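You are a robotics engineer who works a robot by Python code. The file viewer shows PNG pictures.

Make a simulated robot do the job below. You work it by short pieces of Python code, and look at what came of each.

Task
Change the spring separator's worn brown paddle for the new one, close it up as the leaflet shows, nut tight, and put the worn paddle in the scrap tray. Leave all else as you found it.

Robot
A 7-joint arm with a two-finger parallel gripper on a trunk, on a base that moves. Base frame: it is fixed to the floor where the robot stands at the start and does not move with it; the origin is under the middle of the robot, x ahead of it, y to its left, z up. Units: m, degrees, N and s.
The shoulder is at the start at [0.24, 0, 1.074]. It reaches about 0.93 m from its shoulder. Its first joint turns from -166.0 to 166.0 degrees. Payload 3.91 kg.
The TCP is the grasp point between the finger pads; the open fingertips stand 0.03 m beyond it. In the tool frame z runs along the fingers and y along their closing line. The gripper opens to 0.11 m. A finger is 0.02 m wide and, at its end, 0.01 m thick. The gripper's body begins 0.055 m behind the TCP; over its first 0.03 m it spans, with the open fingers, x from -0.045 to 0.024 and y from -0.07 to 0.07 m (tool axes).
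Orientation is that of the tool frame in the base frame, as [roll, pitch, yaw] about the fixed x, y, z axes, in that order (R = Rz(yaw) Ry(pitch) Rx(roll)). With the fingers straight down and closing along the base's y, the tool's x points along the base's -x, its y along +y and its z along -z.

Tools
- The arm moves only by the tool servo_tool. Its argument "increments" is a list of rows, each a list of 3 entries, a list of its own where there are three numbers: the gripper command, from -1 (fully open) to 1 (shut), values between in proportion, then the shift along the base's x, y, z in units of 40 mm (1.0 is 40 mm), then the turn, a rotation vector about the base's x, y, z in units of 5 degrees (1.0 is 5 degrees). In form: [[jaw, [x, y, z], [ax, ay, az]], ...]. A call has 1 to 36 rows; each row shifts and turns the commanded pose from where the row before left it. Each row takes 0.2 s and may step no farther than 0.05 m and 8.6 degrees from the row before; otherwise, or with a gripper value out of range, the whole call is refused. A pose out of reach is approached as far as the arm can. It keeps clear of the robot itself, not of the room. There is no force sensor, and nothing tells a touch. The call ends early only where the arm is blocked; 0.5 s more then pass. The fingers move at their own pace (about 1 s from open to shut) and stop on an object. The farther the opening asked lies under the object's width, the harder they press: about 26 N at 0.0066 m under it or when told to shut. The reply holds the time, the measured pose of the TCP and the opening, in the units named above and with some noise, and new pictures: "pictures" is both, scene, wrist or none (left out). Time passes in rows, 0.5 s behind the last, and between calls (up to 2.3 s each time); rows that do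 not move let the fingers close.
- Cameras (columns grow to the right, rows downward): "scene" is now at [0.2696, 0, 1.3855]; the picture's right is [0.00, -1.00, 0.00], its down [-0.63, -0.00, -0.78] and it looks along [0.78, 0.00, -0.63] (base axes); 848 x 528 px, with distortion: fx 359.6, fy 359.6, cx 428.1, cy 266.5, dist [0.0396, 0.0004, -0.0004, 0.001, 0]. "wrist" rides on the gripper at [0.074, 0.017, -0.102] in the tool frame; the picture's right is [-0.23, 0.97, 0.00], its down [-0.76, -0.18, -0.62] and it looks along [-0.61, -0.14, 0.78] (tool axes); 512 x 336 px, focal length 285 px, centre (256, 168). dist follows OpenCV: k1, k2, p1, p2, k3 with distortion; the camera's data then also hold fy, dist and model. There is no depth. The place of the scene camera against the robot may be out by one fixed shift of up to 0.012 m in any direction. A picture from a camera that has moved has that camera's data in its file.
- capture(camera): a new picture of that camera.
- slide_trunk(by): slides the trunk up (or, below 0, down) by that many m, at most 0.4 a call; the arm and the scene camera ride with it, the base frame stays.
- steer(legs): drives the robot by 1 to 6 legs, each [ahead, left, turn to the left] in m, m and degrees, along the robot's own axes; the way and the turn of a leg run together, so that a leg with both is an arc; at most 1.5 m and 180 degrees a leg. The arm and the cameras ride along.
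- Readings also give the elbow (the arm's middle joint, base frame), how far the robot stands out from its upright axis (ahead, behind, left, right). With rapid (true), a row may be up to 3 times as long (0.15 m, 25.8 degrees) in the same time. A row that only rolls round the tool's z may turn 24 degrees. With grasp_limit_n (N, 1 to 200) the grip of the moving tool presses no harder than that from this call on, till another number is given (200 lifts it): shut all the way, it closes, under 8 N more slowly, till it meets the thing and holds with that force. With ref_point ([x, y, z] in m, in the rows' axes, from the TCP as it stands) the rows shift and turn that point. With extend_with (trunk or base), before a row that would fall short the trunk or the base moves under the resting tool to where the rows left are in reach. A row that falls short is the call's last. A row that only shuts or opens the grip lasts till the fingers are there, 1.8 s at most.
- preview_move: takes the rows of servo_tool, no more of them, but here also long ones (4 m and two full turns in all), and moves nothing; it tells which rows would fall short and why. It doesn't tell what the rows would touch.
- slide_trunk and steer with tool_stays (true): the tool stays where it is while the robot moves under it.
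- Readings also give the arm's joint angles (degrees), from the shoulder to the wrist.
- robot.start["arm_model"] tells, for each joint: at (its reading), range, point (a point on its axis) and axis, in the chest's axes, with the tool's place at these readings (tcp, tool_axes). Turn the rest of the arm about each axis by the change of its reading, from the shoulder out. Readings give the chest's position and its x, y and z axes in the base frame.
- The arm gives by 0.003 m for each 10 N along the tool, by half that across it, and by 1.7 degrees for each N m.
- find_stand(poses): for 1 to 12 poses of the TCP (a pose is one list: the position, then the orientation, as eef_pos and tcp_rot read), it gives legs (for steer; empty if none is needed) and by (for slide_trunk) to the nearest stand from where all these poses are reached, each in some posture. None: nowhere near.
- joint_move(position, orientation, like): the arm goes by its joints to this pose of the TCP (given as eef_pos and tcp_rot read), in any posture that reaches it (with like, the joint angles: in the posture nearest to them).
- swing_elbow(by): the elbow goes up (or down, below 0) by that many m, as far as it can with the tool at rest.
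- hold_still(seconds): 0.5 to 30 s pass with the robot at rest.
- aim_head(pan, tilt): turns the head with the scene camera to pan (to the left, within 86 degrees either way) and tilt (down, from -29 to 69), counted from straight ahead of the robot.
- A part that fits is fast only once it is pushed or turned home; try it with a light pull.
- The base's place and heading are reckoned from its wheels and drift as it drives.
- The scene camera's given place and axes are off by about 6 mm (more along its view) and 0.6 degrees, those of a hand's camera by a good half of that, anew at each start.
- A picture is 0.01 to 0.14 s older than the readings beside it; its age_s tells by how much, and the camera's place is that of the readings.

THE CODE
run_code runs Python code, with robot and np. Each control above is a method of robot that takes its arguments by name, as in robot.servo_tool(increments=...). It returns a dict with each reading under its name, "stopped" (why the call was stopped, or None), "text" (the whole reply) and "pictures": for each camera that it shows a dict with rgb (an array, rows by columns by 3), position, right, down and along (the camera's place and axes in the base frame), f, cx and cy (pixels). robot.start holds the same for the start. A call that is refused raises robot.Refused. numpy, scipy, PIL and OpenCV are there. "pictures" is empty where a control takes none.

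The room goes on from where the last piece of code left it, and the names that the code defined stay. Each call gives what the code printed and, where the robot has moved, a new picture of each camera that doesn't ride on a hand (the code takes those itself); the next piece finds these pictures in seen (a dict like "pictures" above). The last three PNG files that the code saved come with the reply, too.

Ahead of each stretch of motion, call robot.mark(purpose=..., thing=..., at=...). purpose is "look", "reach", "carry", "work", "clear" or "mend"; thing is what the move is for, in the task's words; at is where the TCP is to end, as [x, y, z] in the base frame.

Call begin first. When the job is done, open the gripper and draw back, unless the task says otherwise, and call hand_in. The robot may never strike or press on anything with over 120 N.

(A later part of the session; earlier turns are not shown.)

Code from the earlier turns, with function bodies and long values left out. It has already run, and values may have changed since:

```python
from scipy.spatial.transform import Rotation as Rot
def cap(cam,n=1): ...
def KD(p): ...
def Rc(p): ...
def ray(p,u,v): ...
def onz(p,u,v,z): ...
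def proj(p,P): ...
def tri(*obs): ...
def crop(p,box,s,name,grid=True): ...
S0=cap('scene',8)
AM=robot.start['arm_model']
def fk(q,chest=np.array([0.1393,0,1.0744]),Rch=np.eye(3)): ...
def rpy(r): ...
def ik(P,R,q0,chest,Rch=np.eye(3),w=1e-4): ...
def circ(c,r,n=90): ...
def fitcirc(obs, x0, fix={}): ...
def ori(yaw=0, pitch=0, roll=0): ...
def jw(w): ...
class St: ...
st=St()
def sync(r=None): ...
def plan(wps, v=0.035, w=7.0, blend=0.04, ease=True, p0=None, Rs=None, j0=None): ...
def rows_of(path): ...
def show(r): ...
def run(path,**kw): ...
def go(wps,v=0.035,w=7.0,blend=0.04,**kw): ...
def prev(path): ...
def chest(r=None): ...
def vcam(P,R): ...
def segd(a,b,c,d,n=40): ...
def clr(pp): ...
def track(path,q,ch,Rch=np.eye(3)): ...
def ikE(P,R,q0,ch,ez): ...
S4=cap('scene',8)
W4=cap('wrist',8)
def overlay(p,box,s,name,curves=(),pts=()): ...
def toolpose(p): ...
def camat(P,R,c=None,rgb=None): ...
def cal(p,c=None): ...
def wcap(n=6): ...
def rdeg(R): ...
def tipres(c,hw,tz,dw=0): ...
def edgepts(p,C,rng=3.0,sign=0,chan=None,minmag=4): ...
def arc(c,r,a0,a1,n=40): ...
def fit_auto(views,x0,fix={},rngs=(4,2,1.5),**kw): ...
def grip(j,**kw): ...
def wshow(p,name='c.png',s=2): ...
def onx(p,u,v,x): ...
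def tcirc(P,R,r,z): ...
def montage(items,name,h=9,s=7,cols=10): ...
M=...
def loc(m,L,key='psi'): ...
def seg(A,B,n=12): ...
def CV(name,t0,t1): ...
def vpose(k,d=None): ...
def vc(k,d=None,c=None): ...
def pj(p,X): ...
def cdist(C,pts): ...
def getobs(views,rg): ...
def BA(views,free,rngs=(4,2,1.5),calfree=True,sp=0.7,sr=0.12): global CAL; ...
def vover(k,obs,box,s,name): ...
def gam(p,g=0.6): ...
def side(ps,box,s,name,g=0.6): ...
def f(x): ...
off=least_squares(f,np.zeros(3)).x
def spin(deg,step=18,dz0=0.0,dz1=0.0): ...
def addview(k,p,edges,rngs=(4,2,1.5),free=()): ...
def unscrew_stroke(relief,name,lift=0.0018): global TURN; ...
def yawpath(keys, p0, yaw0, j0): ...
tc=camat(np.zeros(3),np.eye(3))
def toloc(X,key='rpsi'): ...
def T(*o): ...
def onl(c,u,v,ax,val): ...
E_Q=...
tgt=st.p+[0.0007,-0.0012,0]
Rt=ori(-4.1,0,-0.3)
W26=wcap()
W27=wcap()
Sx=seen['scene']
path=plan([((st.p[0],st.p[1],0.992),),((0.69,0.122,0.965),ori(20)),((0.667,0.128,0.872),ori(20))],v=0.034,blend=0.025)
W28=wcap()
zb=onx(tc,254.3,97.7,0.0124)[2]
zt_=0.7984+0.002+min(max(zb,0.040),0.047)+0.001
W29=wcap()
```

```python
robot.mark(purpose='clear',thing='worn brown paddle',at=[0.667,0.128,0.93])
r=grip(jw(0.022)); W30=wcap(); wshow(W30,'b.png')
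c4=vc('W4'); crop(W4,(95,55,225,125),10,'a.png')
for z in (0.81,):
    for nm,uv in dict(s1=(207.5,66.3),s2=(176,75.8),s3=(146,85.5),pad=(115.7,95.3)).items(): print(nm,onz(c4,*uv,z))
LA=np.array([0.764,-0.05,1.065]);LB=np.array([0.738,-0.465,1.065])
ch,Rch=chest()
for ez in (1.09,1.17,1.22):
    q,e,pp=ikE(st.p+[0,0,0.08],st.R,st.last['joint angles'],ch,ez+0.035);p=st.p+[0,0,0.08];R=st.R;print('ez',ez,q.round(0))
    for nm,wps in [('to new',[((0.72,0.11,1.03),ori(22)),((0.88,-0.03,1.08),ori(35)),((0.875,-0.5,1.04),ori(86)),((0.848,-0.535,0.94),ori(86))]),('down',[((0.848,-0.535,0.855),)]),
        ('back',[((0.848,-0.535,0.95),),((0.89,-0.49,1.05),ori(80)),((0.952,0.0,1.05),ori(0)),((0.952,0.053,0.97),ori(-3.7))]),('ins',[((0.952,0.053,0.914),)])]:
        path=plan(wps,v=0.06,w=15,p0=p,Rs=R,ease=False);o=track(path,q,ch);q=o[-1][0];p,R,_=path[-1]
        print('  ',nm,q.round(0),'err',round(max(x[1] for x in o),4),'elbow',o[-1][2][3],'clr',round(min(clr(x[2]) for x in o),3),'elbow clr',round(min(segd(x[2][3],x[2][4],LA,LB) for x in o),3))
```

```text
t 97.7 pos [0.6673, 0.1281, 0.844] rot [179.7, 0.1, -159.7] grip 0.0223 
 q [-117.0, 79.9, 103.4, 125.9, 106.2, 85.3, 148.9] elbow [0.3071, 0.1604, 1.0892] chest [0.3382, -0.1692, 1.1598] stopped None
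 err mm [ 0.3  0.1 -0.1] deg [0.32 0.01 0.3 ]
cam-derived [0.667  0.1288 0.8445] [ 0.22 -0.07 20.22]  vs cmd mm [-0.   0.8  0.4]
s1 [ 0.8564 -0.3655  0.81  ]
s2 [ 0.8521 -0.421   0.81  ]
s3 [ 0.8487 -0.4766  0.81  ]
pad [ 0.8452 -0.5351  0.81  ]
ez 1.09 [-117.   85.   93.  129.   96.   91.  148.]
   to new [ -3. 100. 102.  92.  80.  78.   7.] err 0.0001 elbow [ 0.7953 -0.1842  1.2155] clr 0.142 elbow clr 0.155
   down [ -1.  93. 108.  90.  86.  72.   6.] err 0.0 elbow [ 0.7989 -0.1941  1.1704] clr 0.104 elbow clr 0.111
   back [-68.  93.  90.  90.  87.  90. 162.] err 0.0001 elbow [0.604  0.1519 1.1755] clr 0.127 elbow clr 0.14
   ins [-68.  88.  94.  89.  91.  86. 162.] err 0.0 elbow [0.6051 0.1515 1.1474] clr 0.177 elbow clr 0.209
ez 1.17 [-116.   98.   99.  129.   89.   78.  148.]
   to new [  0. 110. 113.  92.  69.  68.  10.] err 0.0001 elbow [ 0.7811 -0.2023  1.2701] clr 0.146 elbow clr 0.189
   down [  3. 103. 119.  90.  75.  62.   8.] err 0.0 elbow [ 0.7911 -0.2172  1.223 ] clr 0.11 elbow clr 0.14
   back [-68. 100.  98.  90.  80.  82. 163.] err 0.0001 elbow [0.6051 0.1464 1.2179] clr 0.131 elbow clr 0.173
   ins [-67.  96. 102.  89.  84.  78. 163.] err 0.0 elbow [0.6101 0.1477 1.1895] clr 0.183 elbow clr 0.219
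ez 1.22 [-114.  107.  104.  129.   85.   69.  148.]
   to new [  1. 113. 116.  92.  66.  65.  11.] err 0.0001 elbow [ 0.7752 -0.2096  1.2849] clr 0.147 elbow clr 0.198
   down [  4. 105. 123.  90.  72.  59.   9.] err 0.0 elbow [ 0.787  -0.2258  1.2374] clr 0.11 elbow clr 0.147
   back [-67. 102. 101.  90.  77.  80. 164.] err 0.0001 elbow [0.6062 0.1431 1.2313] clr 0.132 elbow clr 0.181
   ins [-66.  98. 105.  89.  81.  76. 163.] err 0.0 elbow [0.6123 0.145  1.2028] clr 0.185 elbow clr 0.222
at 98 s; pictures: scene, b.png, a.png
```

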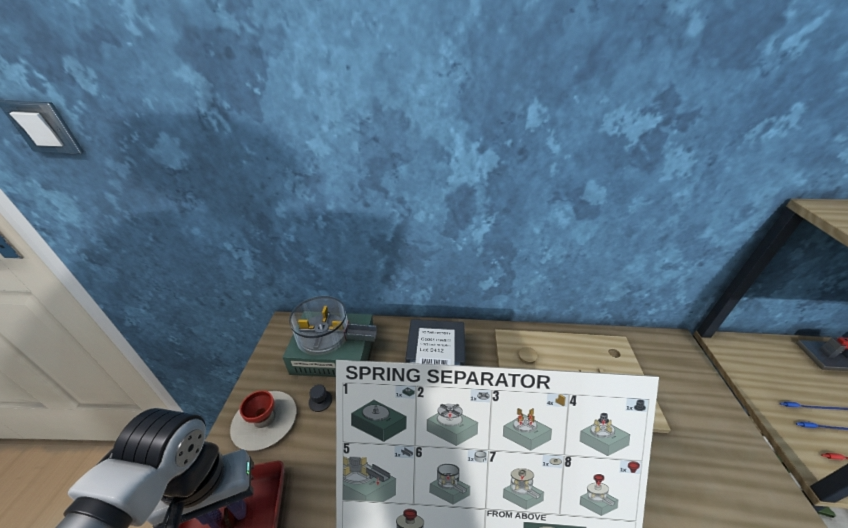

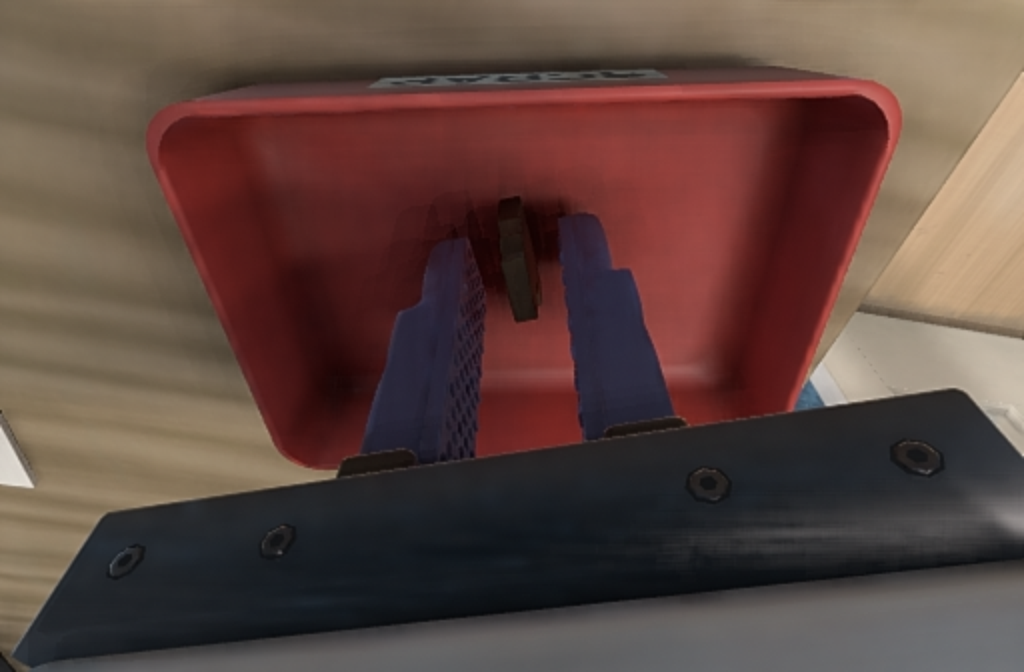

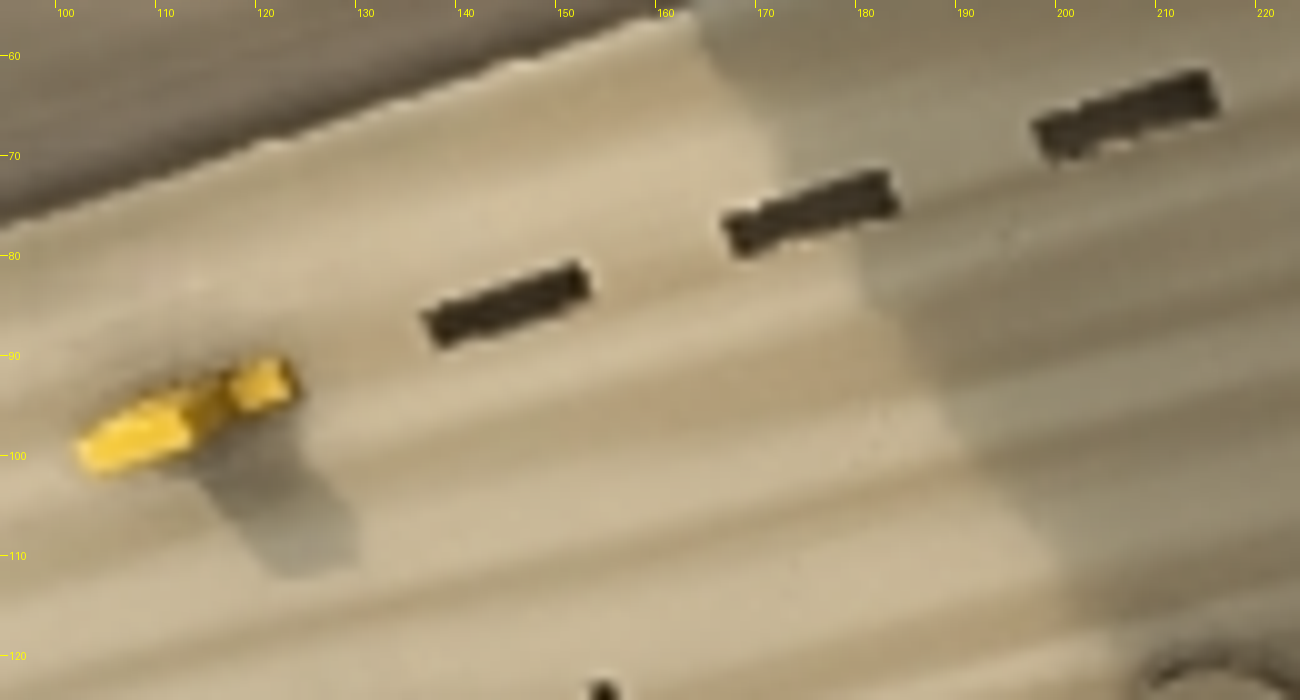

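```python
robot.mark(purpose='reach',thing='new paddle',at=[0.845,-0.536,0.85])
r=robot.swing_elbow(by=0.08); st.last=r; show(r)
path=plan([((0.667,0.128,0.92),),((0.72,0.11,1.03),ori(22)),((0.88,-0.03,1.08),ori(35)),((0.872,-0.5,1.045),ori(84)),((0.848,-0.53,0.985),ori(86),jw(0.03)),((0.845,-0.536,0.915),ori(86),jw(0.03))],v=0.043,w=7.5,blend=0.05)
print(len(path));prev(path)
o=track(path,np.array(r['joint angles']),*chest());print('clr',min(clr(x[2]) for x in o),o[-1][2][3])
```

```text
t 98.8 pos [0.6672, 0.1281, 0.844] rot [179.7, 0.1, -159.7] grip 0.0223 
 q [-113.5, 92.3, 109.1, 126.1, 99.9, 73.3, 146.0] elbow [0.3267, 0.1737, 1.1591] chest [0.3378, -0.1683, 1.1544] stopped None
26
every row is in reach
clr 0.13034389948996233 [ 0.7823 -0.2074  1.2575]
at 99 s; pictures: scene
```

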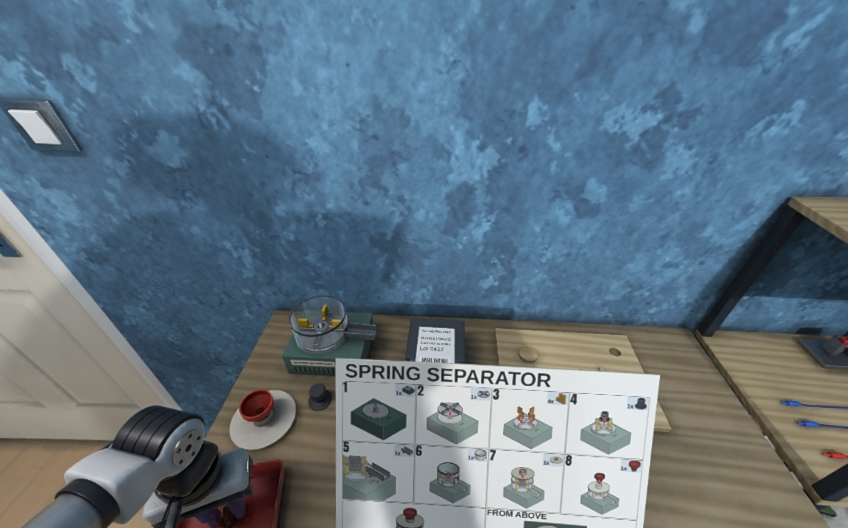

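```python
r=run(path)
W31=wcap(); wshow(W31,'b.png',3)
```

```text
t 104.3 pos [0.8458, -0.5362, 0.9139] rot [179.7, 0.3, -93.6] grip 0.0302 
 q [-2.7, 97.8, 103.4, 92.1, 82.2, 76.7, 6.0] elbow [0.7982, -0.1858, 1.1987] chest [0.3389, -0.1686, 1.1595] stopped None
 err mm [ 0.8 -0.2 -1.1] deg [0.32 0.28 0.4 ]
cam-derived [ 0.8457 -0.5353  0.9135] [ 0.39  0.1  86.48]  vs cmd mm [ 0.7  0.7 -1.5]
at 104 s; pictures: scene, b.png
```

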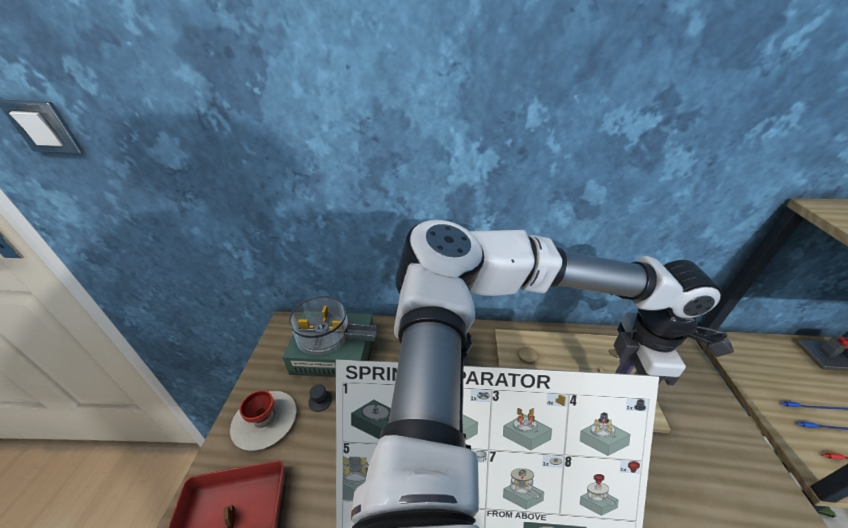

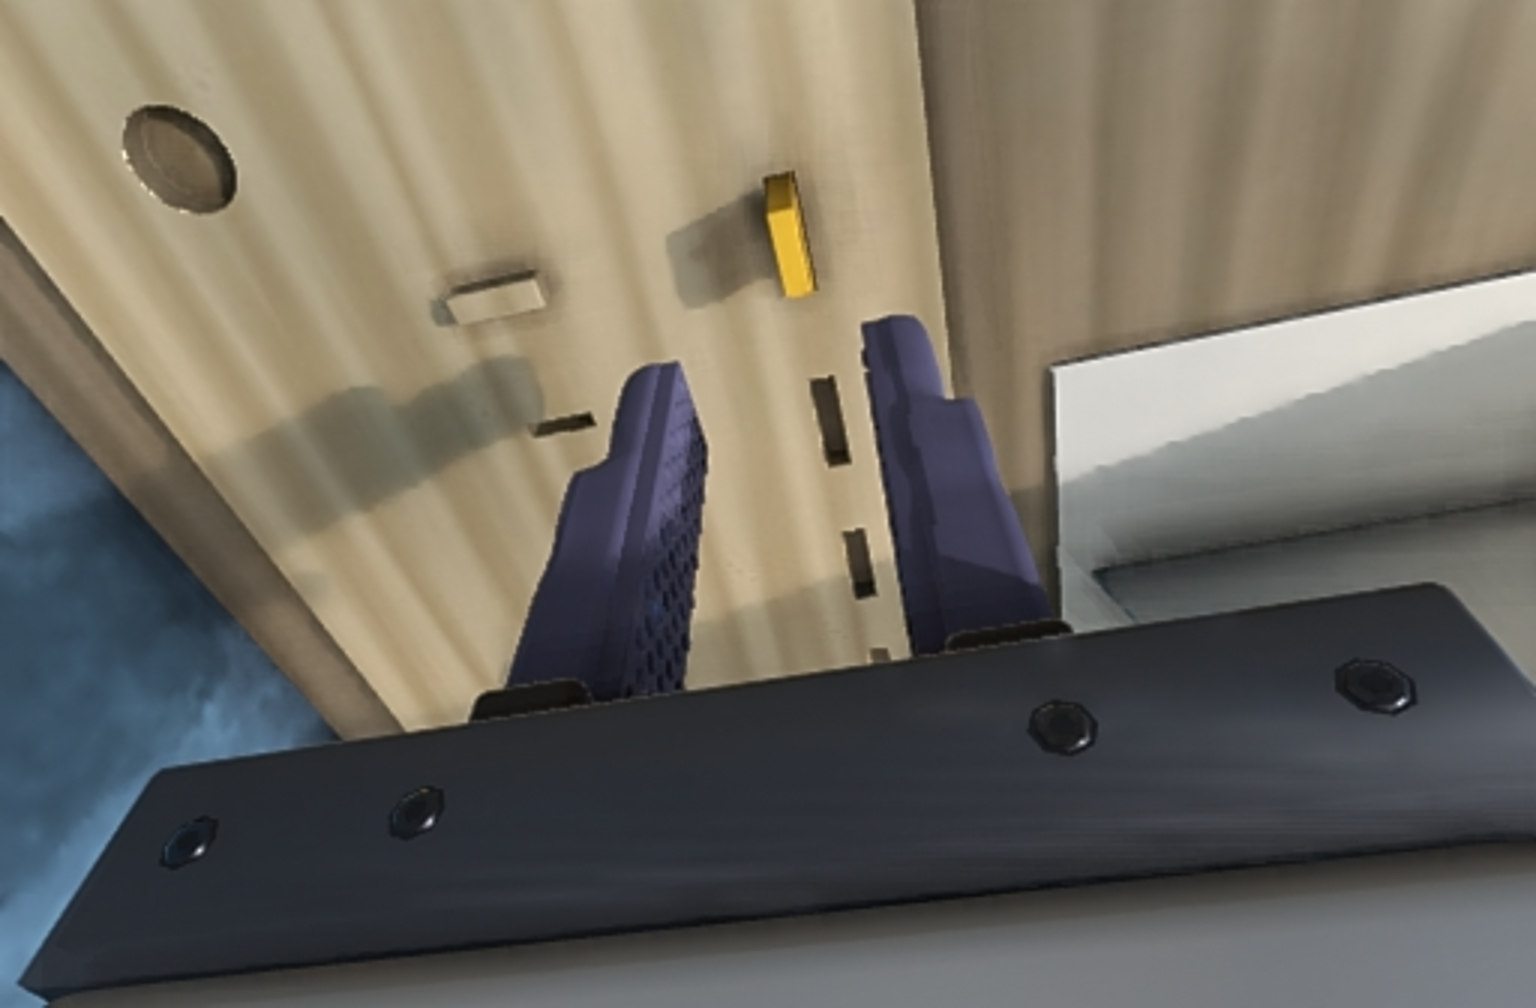

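```python
c31=cal(W31);crop(W31,(240,48,300,165),9,'a.png')
print('slot3',tri((c4,145.2,85),(c31,276.3,140)),'slot2',tri((c4,175.5,75.8),(c31,286.3,187.5)))
print('top centre',tri((c4,107.8,98),(c31,263.5,84.3)))
Sx=cap('scene',4);q=np.array(st.last['joint angles']);_,_,pp=fk(q,*chest())
def axis_i(q,i):
    R=np.eye(3)
    for k in range(i): R=R@Rot.from_rotvec(np.array(AM['axis'][k])*np.radians(q[k]-AM['at'][k])).as_matrix()
    return R@np.array(AM['axis'][i])
print('elbow axis',axis_i(q,3),pp[3])
q4=np.array([-42.6,112.8,74.9,100.9,57.6,104.0,122.9]);_,_,p4=fk(q4,np.array([0.3382,-0.1685,1.1571]));a4=axis_i(q4,3)
overlay(S4,(40,90,330,380),3,'b.png',[],proj(S4,[p4[3]+off+a4*t for t in np.arange(-0.08,0.081,0.02)]))
overlay(S0,(0,100,300,440),3,'c.png',[],proj(S0,[np.array([0.4661,0.2048,1.2862])+off+np.array(AM['axis'][5])*t for t in np.arange(-0.06,0.061,0.02)]))
```

```text
slot3 (array([ 0.8469, -0.4779,  0.8089]), [0.0006899431975181959, 0.0006899431975182153]) slot2 (array([ 0.8509, -0.4221,  0.8091]), [0.0009372220928867962, 0.0009372220928865548])
top centre (array([ 0.8422, -0.5374,  0.8311]), [0.0004443395921611547, 0.0004443395921612945])
elbow axis [ 0.121   0.2377 -0.9637] [ 0.7979 -0.1861  1.2002]
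at 104 s; pictures: a.png, b.png, c.png
```

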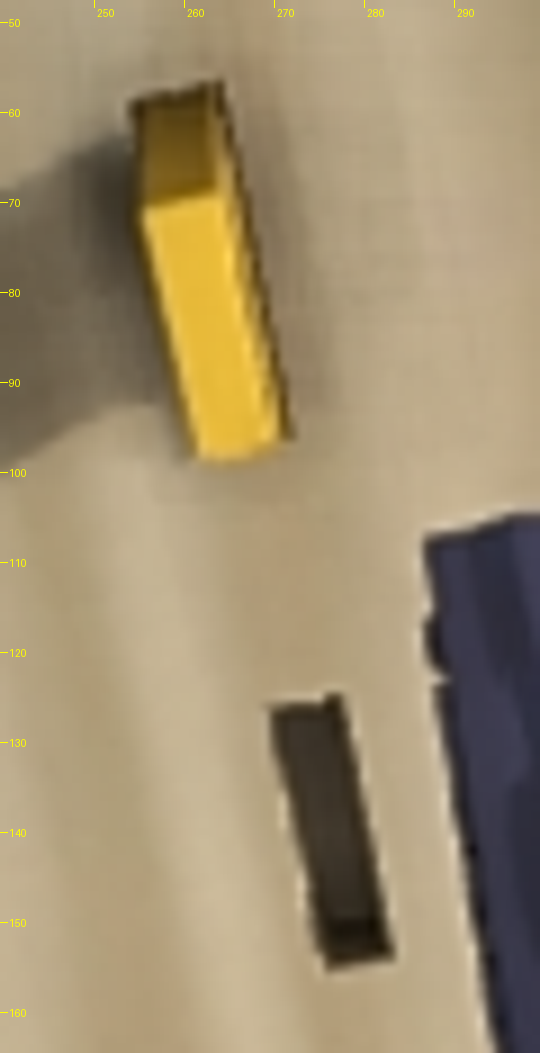

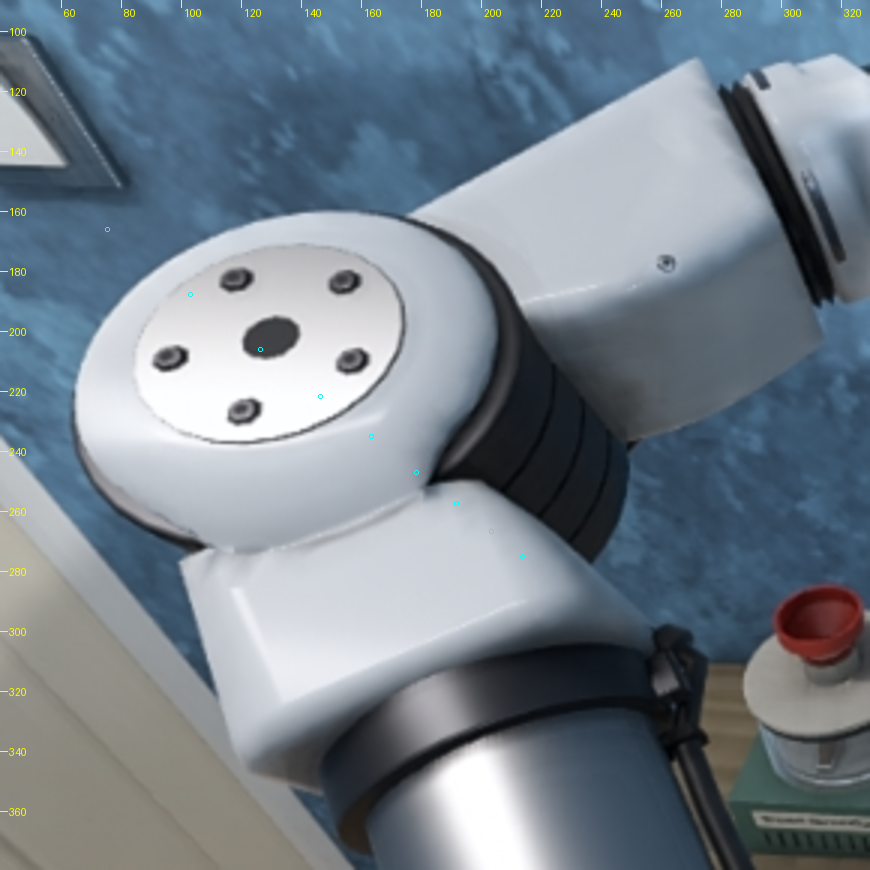

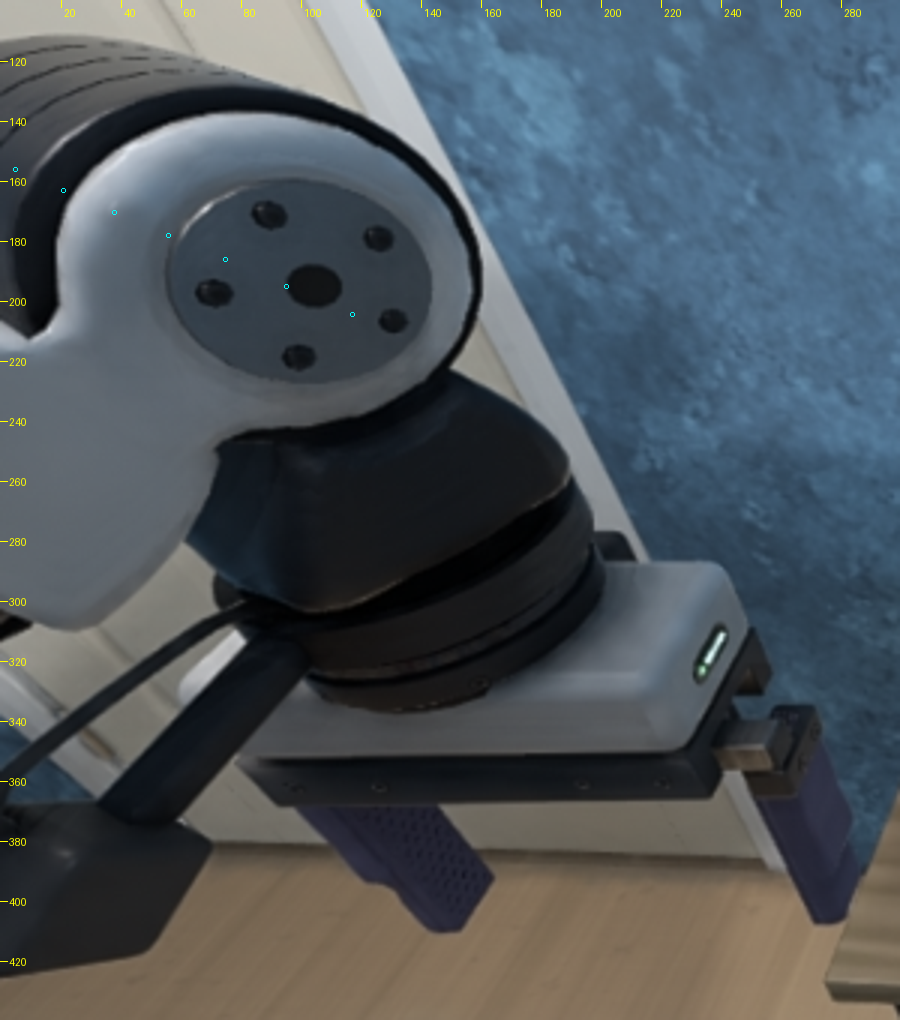

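```python
z=0.8311
for uv in [(255.3,70.5),(263.8,69),(261.3,98.7),(269.7,97.3)]: print(onz(c31,*uv,z))
r=go([((0.8418,-0.5357,0.8462),ori(85.7,0,-0.3),jw(0.02))],v=0.018)
W32=wcap(); wshow(W32,'b.png'); side([W32],(225,80,300,180),10,'a.png',0.8)
```

```text
[ 0.8443 -0.5478  0.8311]
[ 0.8388 -0.5472  0.8311]
[ 0.8459 -0.5279  0.8311]
[ 0.8401 -0.5273  0.8311]
t 106.3 pos [0.8419, -0.5354, 0.8464] rot [-180.0, 0.3, -94.0] grip 0.024 
 q [-1.2, 92.7, 108.5, 90.8, 87.5, 71.8, 5.3] elbow [0.7975, -0.1939, 1.1638] chest [0.3389, -0.1686, 1.1595] stopped None
 err mm [0.1 0.3 0.2] deg [0.32 0.28 0.3 ]
cam-derived [ 0.8429 -0.5355  0.8469] [ 0.05 -0.38 85.82]  vs cmd mm [1.1 0.2 0.7]
at 106 s; pictures: scene, b.png, a.png
```

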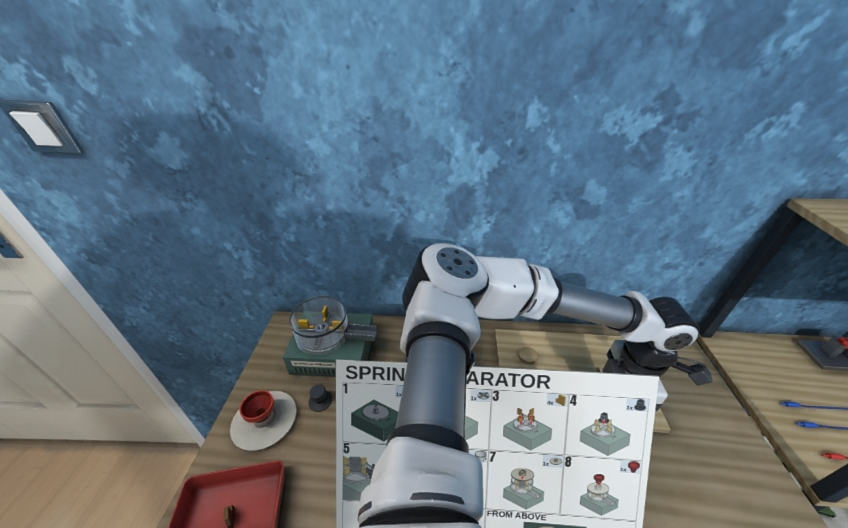

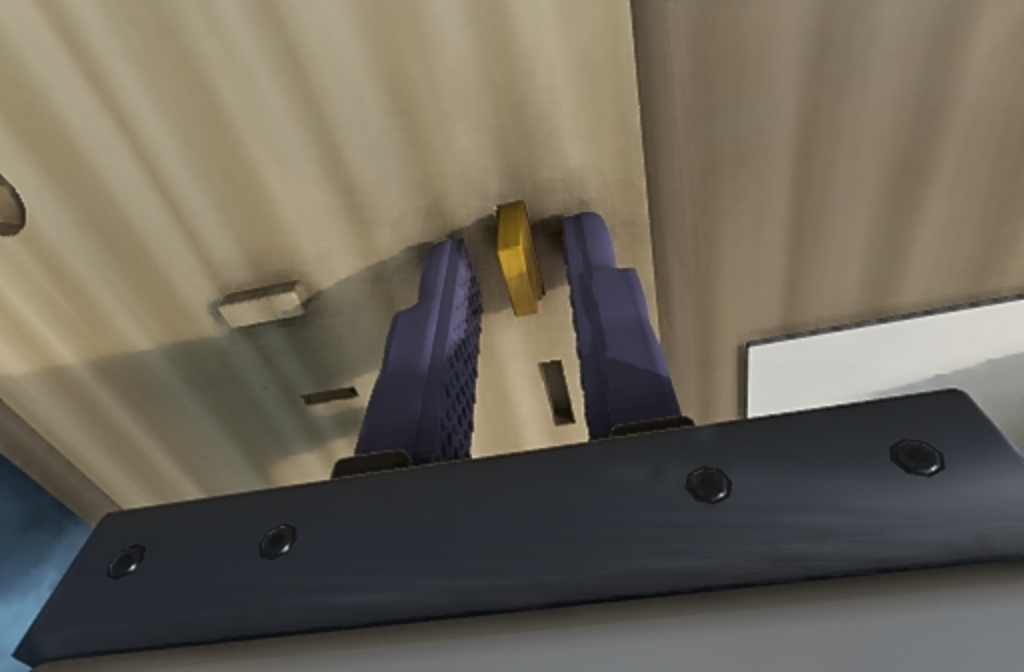

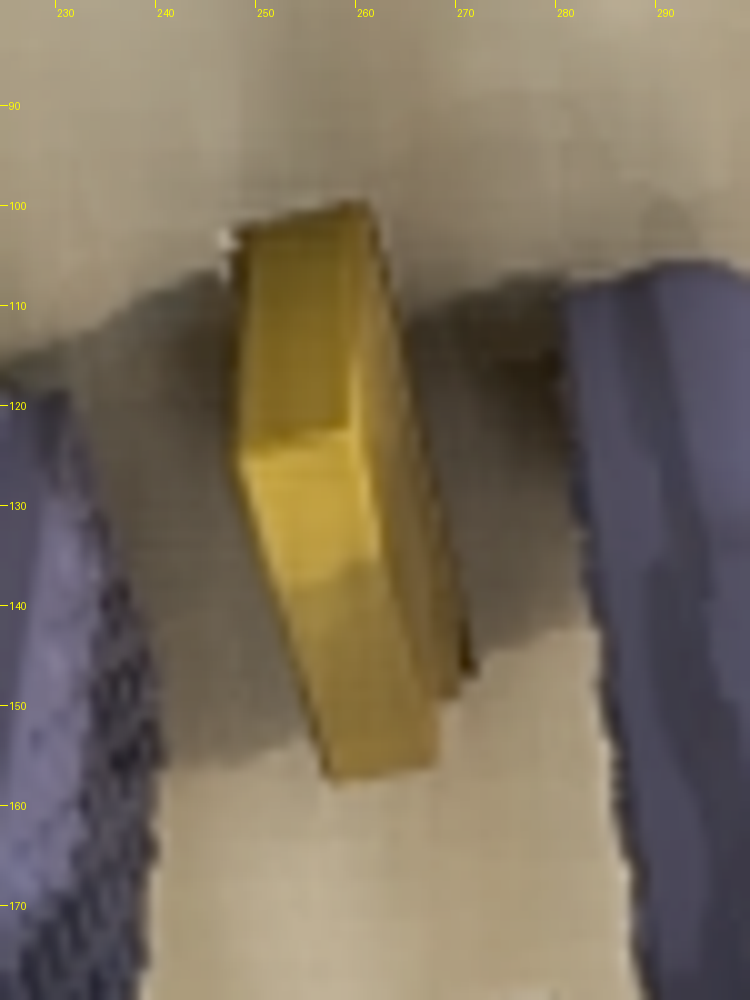

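```python
c32=cal(W32)
cs=[(248.3,124.7),(260,122),(257.3,158.2),(268.3,156)]
for a,b in zip([(255.3,70.5),(263.8,69),(261.3,98.7),(269.7,97.3)],cs): print(tri((c31,*a),(c32,*b))[0])
print(tri((c4,107.8,98),(c32,258.6,140.8)))
for z in (0.013,0.0155,0.018):
    Q=np.array([onz(tc,*uv,z) for uv in cs]);print(z,Q[:,:2].round(4).tolist(),'len',np.linalg.norm(Q[0]+Q[1]-Q[2]-Q[3])/2,'yaw',np.degrees(np.arctan2(*(Q[0]+Q[1]-Q[2]-Q[3])[[1,0]])))
print('worn inner top edge in hand',onz(tc,259.5,158.5,0.0133))
```

```text
[ 0.8443 -0.5487  0.8336]
[ 0.8391 -0.5475  0.8316]
[ 0.846  -0.5289  0.8329]
[ 0.8404 -0.5277  0.8317]
(array([ 0.8428, -0.5375,  0.8309]), [0.0002018792927767972, 0.00020187929277702945])
0.013 [[0.0135, -0.0025], [0.0137, 0.003], [-0.0058, -0.0026], [-0.0057, 0.0029]] len 0.019324918354112132 yaw 0.3189708768630045
0.0155 [[0.0121, -0.0029], [0.0123, 0.0027], [-0.0076, -0.003], [-0.0075, 0.0027]] len 0.019752400343616857 yaw 0.3189708768629995
0.018 [[0.0107, -0.0033], [0.0109, 0.0024], [-0.0094, -0.0034], [-0.0093, 0.0024]] len 0.02017988233312157 yaw 0.3189708768629998
worn inner top edge in hand [-0.0065 -0.0016  0.0133]
at 106 s; pictures: none, as the robot has not moved
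```

```python
tgt=st.p+[0,0,-0.002]
r=run([(tgt,st.R,jw(0.016)),(tgt,st.R,1.0)])
W33=wcap()
robot.mark(purpose='carry',thing='new paddle',at=[0.952,0.053,0.914])
r=run([(st.p+[0,0,d],st.R,1.0) for d in (0.002,0.006,0.012,0.02,0.028)])
W34=wcap(); wshow(W34,'b.png'); side([W33,W34,W28],(235,85,280,170),10,'a.png',0.7)
```

```text
t 107.0 pos [0.8423, -0.5363, 0.8451] rot [-180.0, 0.3, -94.0] grip 0.0053 
 q [-1.1, 92.6, 108.6, 90.7, 87.7, 71.7, 5.4] elbow [0.7981, -0.1927, 1.1628] chest [0.3388, -0.1685, 1.1596] stopped None
 err mm [ 0.5 -0.6  0.9] deg [0.32 0.28 0.3 ]
t 108.5 pos [0.8424, -0.5345, 0.8731] rot [-180.0, 0.2, -94.0] grip 0.0053 
 q [-1.9, 94.8, 106.6, 91.9, 85.7, 73.5, 5.4] elbow [0.8021, -0.1942, 1.1777] chest [0.3389, -0.1685, 1.1595] stopped None
 err mm [0.6 1.2 0.9] deg [0.22 0.28 0.3 ]
cam-derived [ 0.8414 -0.5353  0.8719] [ 0.18 -0.32 85.89]  vs cmd mm [-0.4  0.4 -0.3]
at 108 s; pictures: scene, b.png, a.png
```

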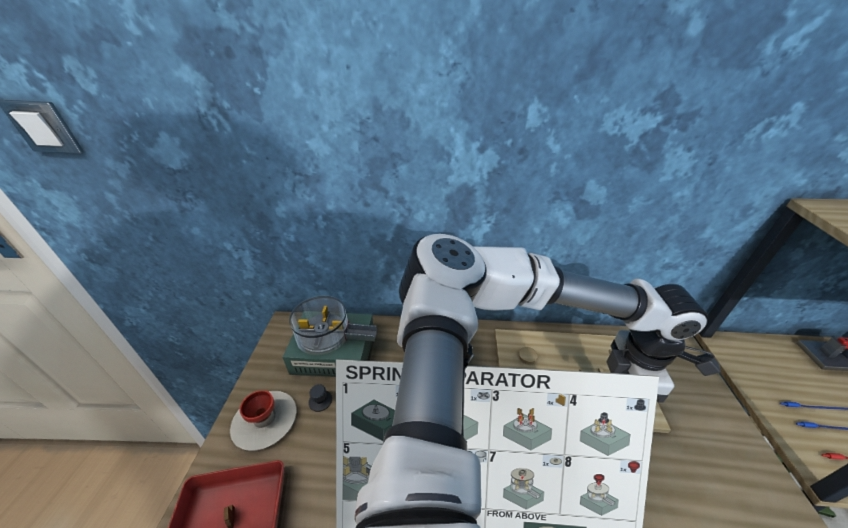

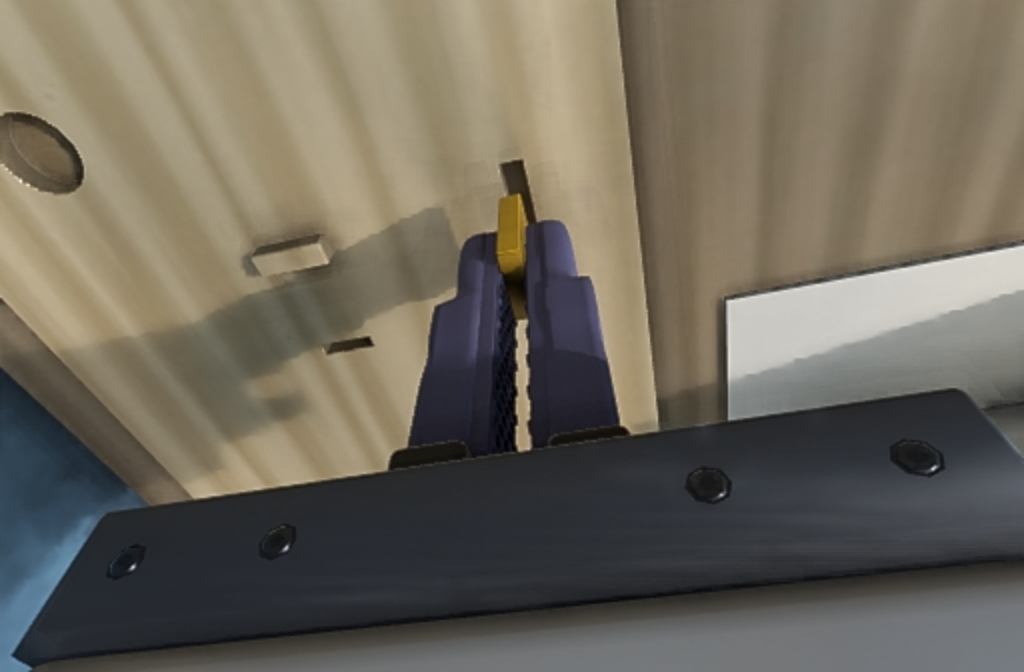

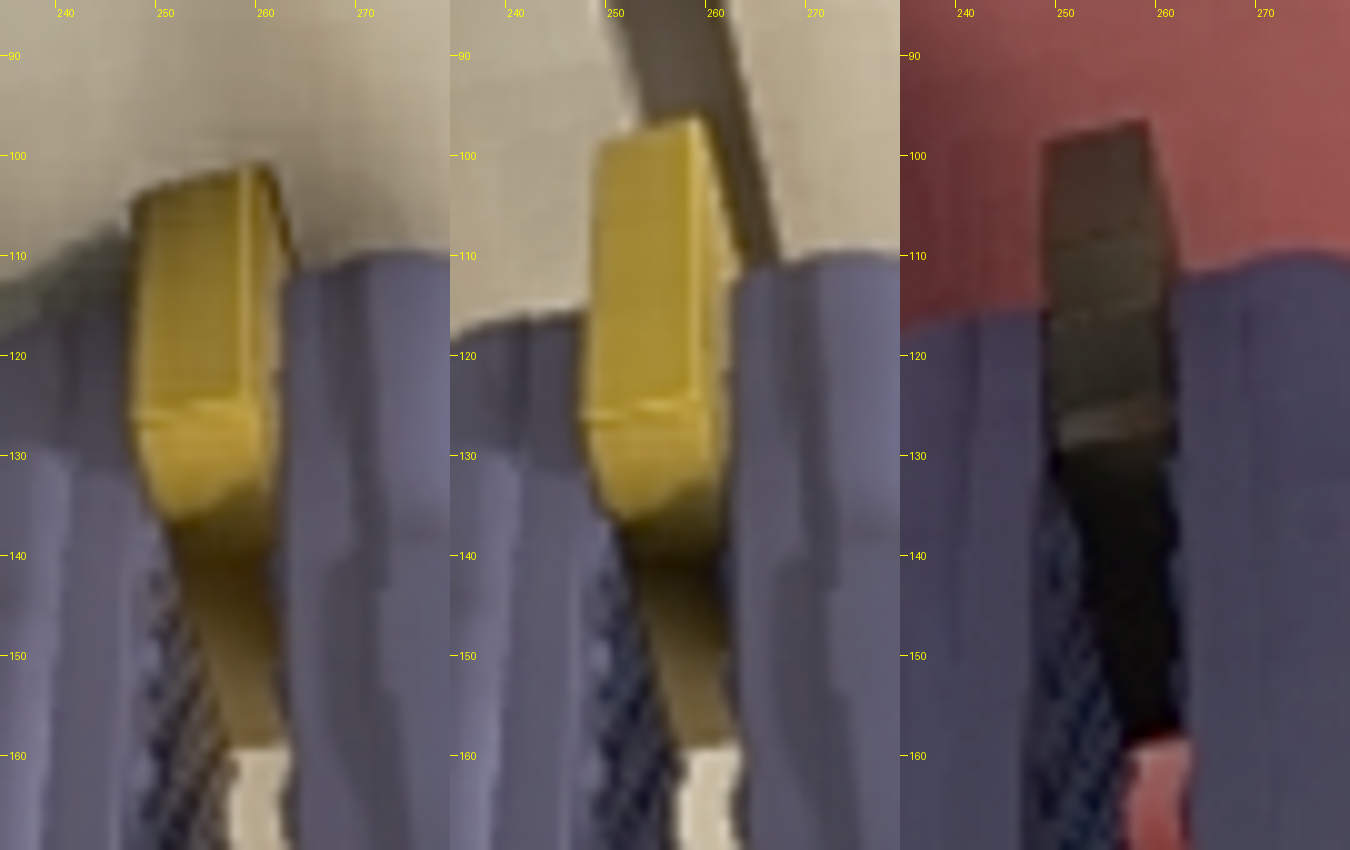

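```python
px,py=st.p[:2]
path=plan([((px,py,0.97),),((0.89,-0.48,1.06),ori(78)),((0.945,0.0,1.05),ori(2)),((0.9514,0.0517,1.0),ori(-4.0,0,-0.3)),((0.9514,0.0517,0.936),ori(-4.0,0,-0.3))],v=0.04,w=7,blend=0.04)
print(len(path));prev(path)
r=run(path)
W35=wcap(); obs=addview('W35',W35,E_Q[:-1]);print('tool local',toloc(vpose('W35')[0]))
vover('W35',obs,(60,0,400,230),4,'b.png'); side([W27,W35],(215,65,320,205),7,'a.png',0.8)
```

```text
23
every row is in reach
t 113.5 pos [0.9526, 0.0512, 0.9349] rot [-179.7, 0.3, 176.7] grip 0.0053 
 q [-68.3, 89.2, 92.0, 89.8, 90.7, 87.7, 161.8] elbow [0.6021, 0.1537, 1.1543] chest [0.3389, -0.1686, 1.1595] stopped None
 err mm [ 1.2 -0.5 -1.1] deg [-0.02 -0.3   0.7 ]
{}
CAL [ 2.227  -1.3567  1.984   0.2985  0.2518 -0.2725  0.      0.    ] [1. 1. 1. 1. 1. 1. 1. 1.]
W35 [-0.67  0.03 -0.25 -0.06  0.08  0.03] rms 0.22 med 0.14 82
W35 tool [0.9525 0.0525 0.9334] [-0.29 -0.16 -3.32] vs cmd [ 1.12  0.85 -2.56]
tool local [[-0.0329 -0.0007  0.9334]]
at 113 s; pictures: scene, b.png, a.png
```

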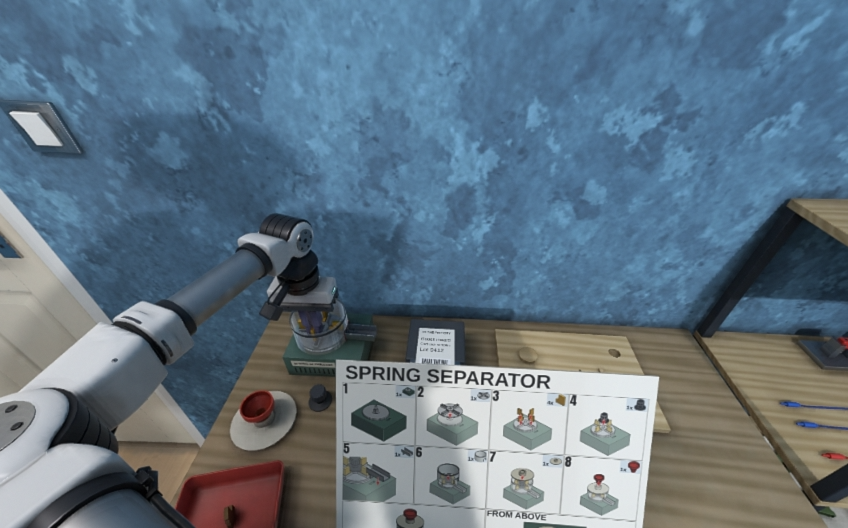

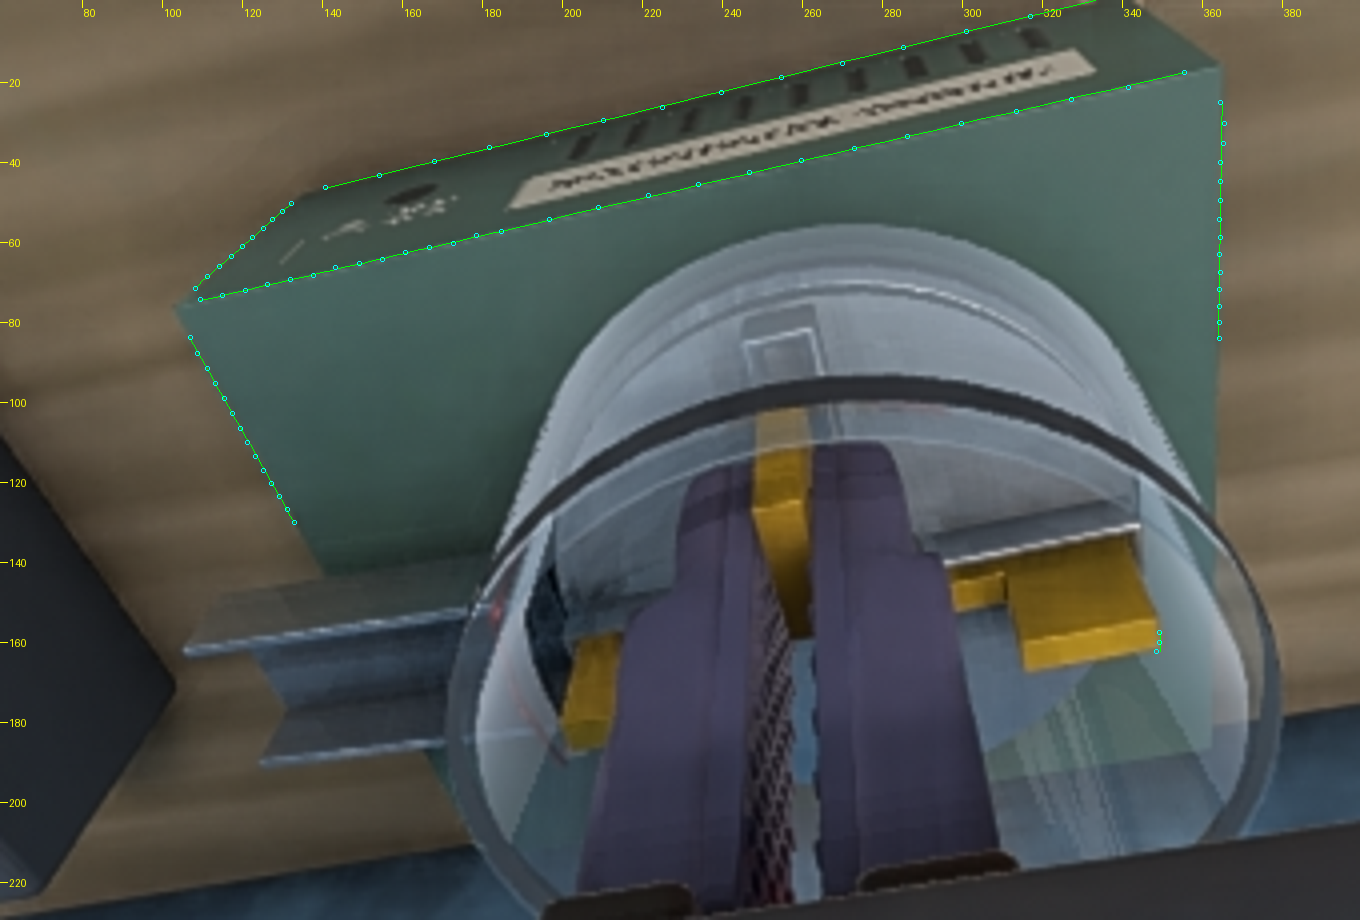

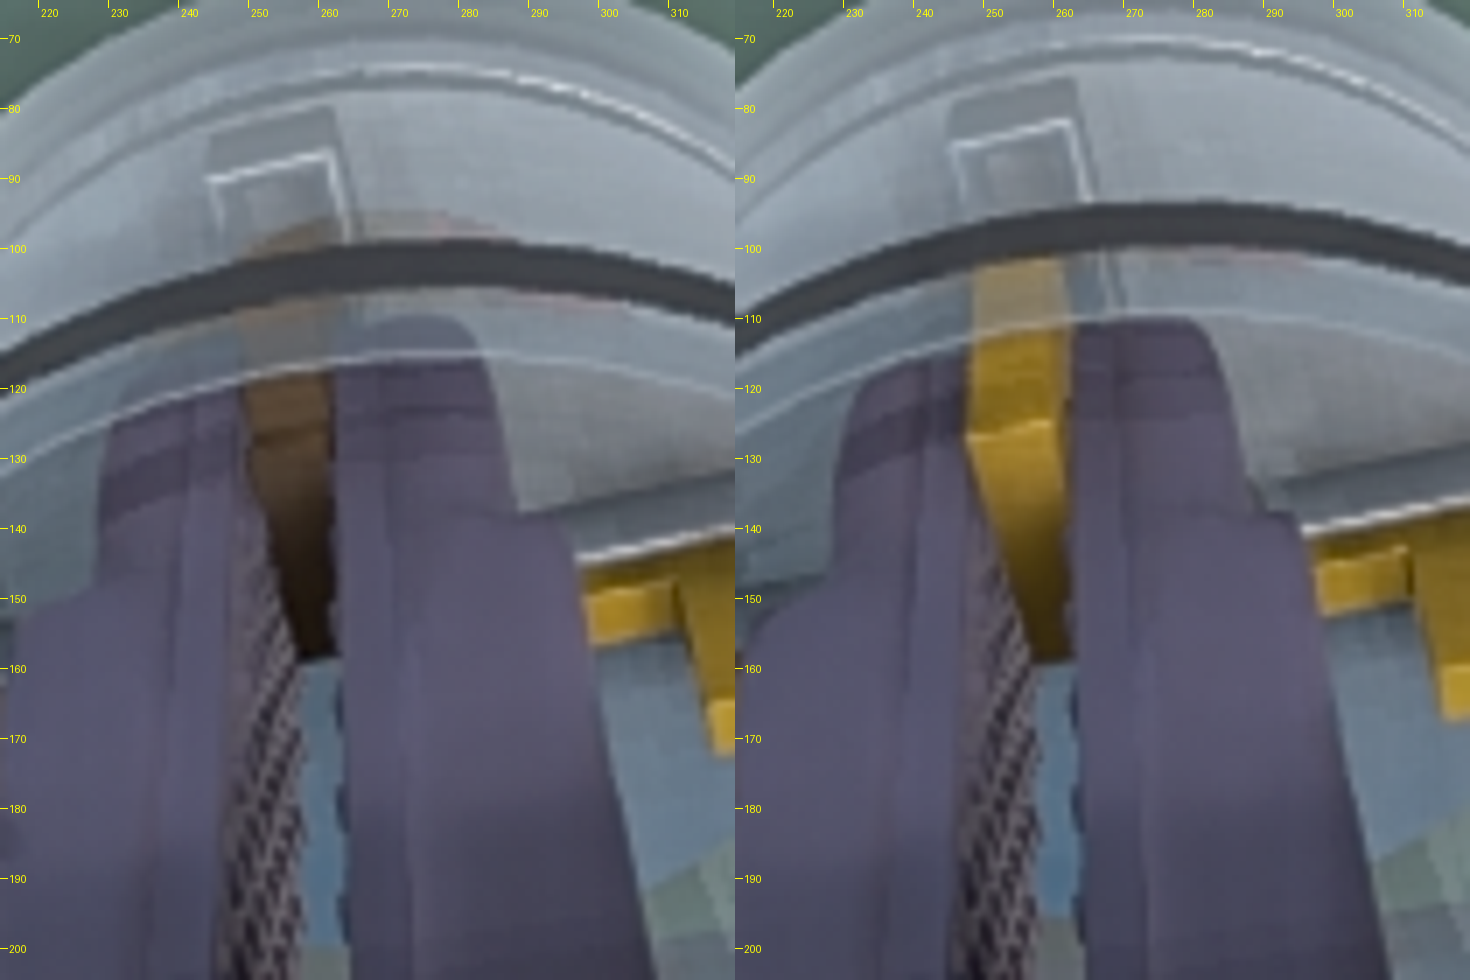

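```python
def foot(k):
    P,R=vpose(k); return toloc(P+(R@np.array([[0.0124,0,0.0427],[-0.0176,0,0.0427]]).T).T)
for k in('W26','W27','W35'): print(k,foot(k).round(4).tolist())
F=foot('W35').mean(0);ref=np.array([foot('W26').mean(0)[0],-0.0003]);d=ref-F[:2];print(d)
dw=loc(M,[(d[0],d[1],0)],'rpsi')[0]-[M['cx'],M['cy'],0]
tgt=st.p+dw+[0,0,-0.0095];Rt=ori(-4.4,0,-0.1)
# the roll change of 0.2 deg moves the foot by +0.15 mm in y
tgt[1]-=0.00015
r=go([(tgt,Rt)],v=0.004)
W36=wcap(); obs=addview('W36',W36,E_Q[:-1]);print(foot('W36').round(4).tolist()); side([W26,W36],(225,75,290,140),11,'a.png',1.0)
```

```text
W26 [[-0.046, -0.0006, 0.8712], [-0.016, -0.0007, 0.8712]]
W27 [[-0.0463, -0.0004, 0.8871], [-0.0163, -0.0004, 0.8871]]
W35 [[-0.0452, -0.001, 0.8907], [-0.0152, -0.0008, 0.8908]]
[-0.0007  0.0006]
t 114.8 pos [0.9508, 0.0544, 0.9271] rot [-179.8, 0.2, 176.2] grip 0.0053 
 q [-68.5, 88.7, 92.6, 89.8, 91.2, 87.1, 162.5] elbow [0.6055, 0.1515, 1.1473] chest [0.3389, -0.1686, 1.1595] stopped None
 err mm [0.1 2.2 0.6] deg [-0.11 -0.19  0.6 ]
{}
CAL [ 2.227  -1.3567  1.984   0.2985  0.2518 -0.2725  0.      0.    ] [1. 1. 1. 1. 1. 1. 1. 1.]
W36 [ 0.03 -0.61  0.32 -0.05  0.07 -0.1 ] rms 0.22 med 0.12 84
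W36 tool [0.951  0.0548 0.9255] [-0.26 -0.16 -3.77] vs cmd [ 0.26  2.65 -1.02]
[[-0.0469, 0.0013, 0.8827], [-0.0169, 0.0013, 0.8828]]
at 115 s; pictures: scene, a.png
```

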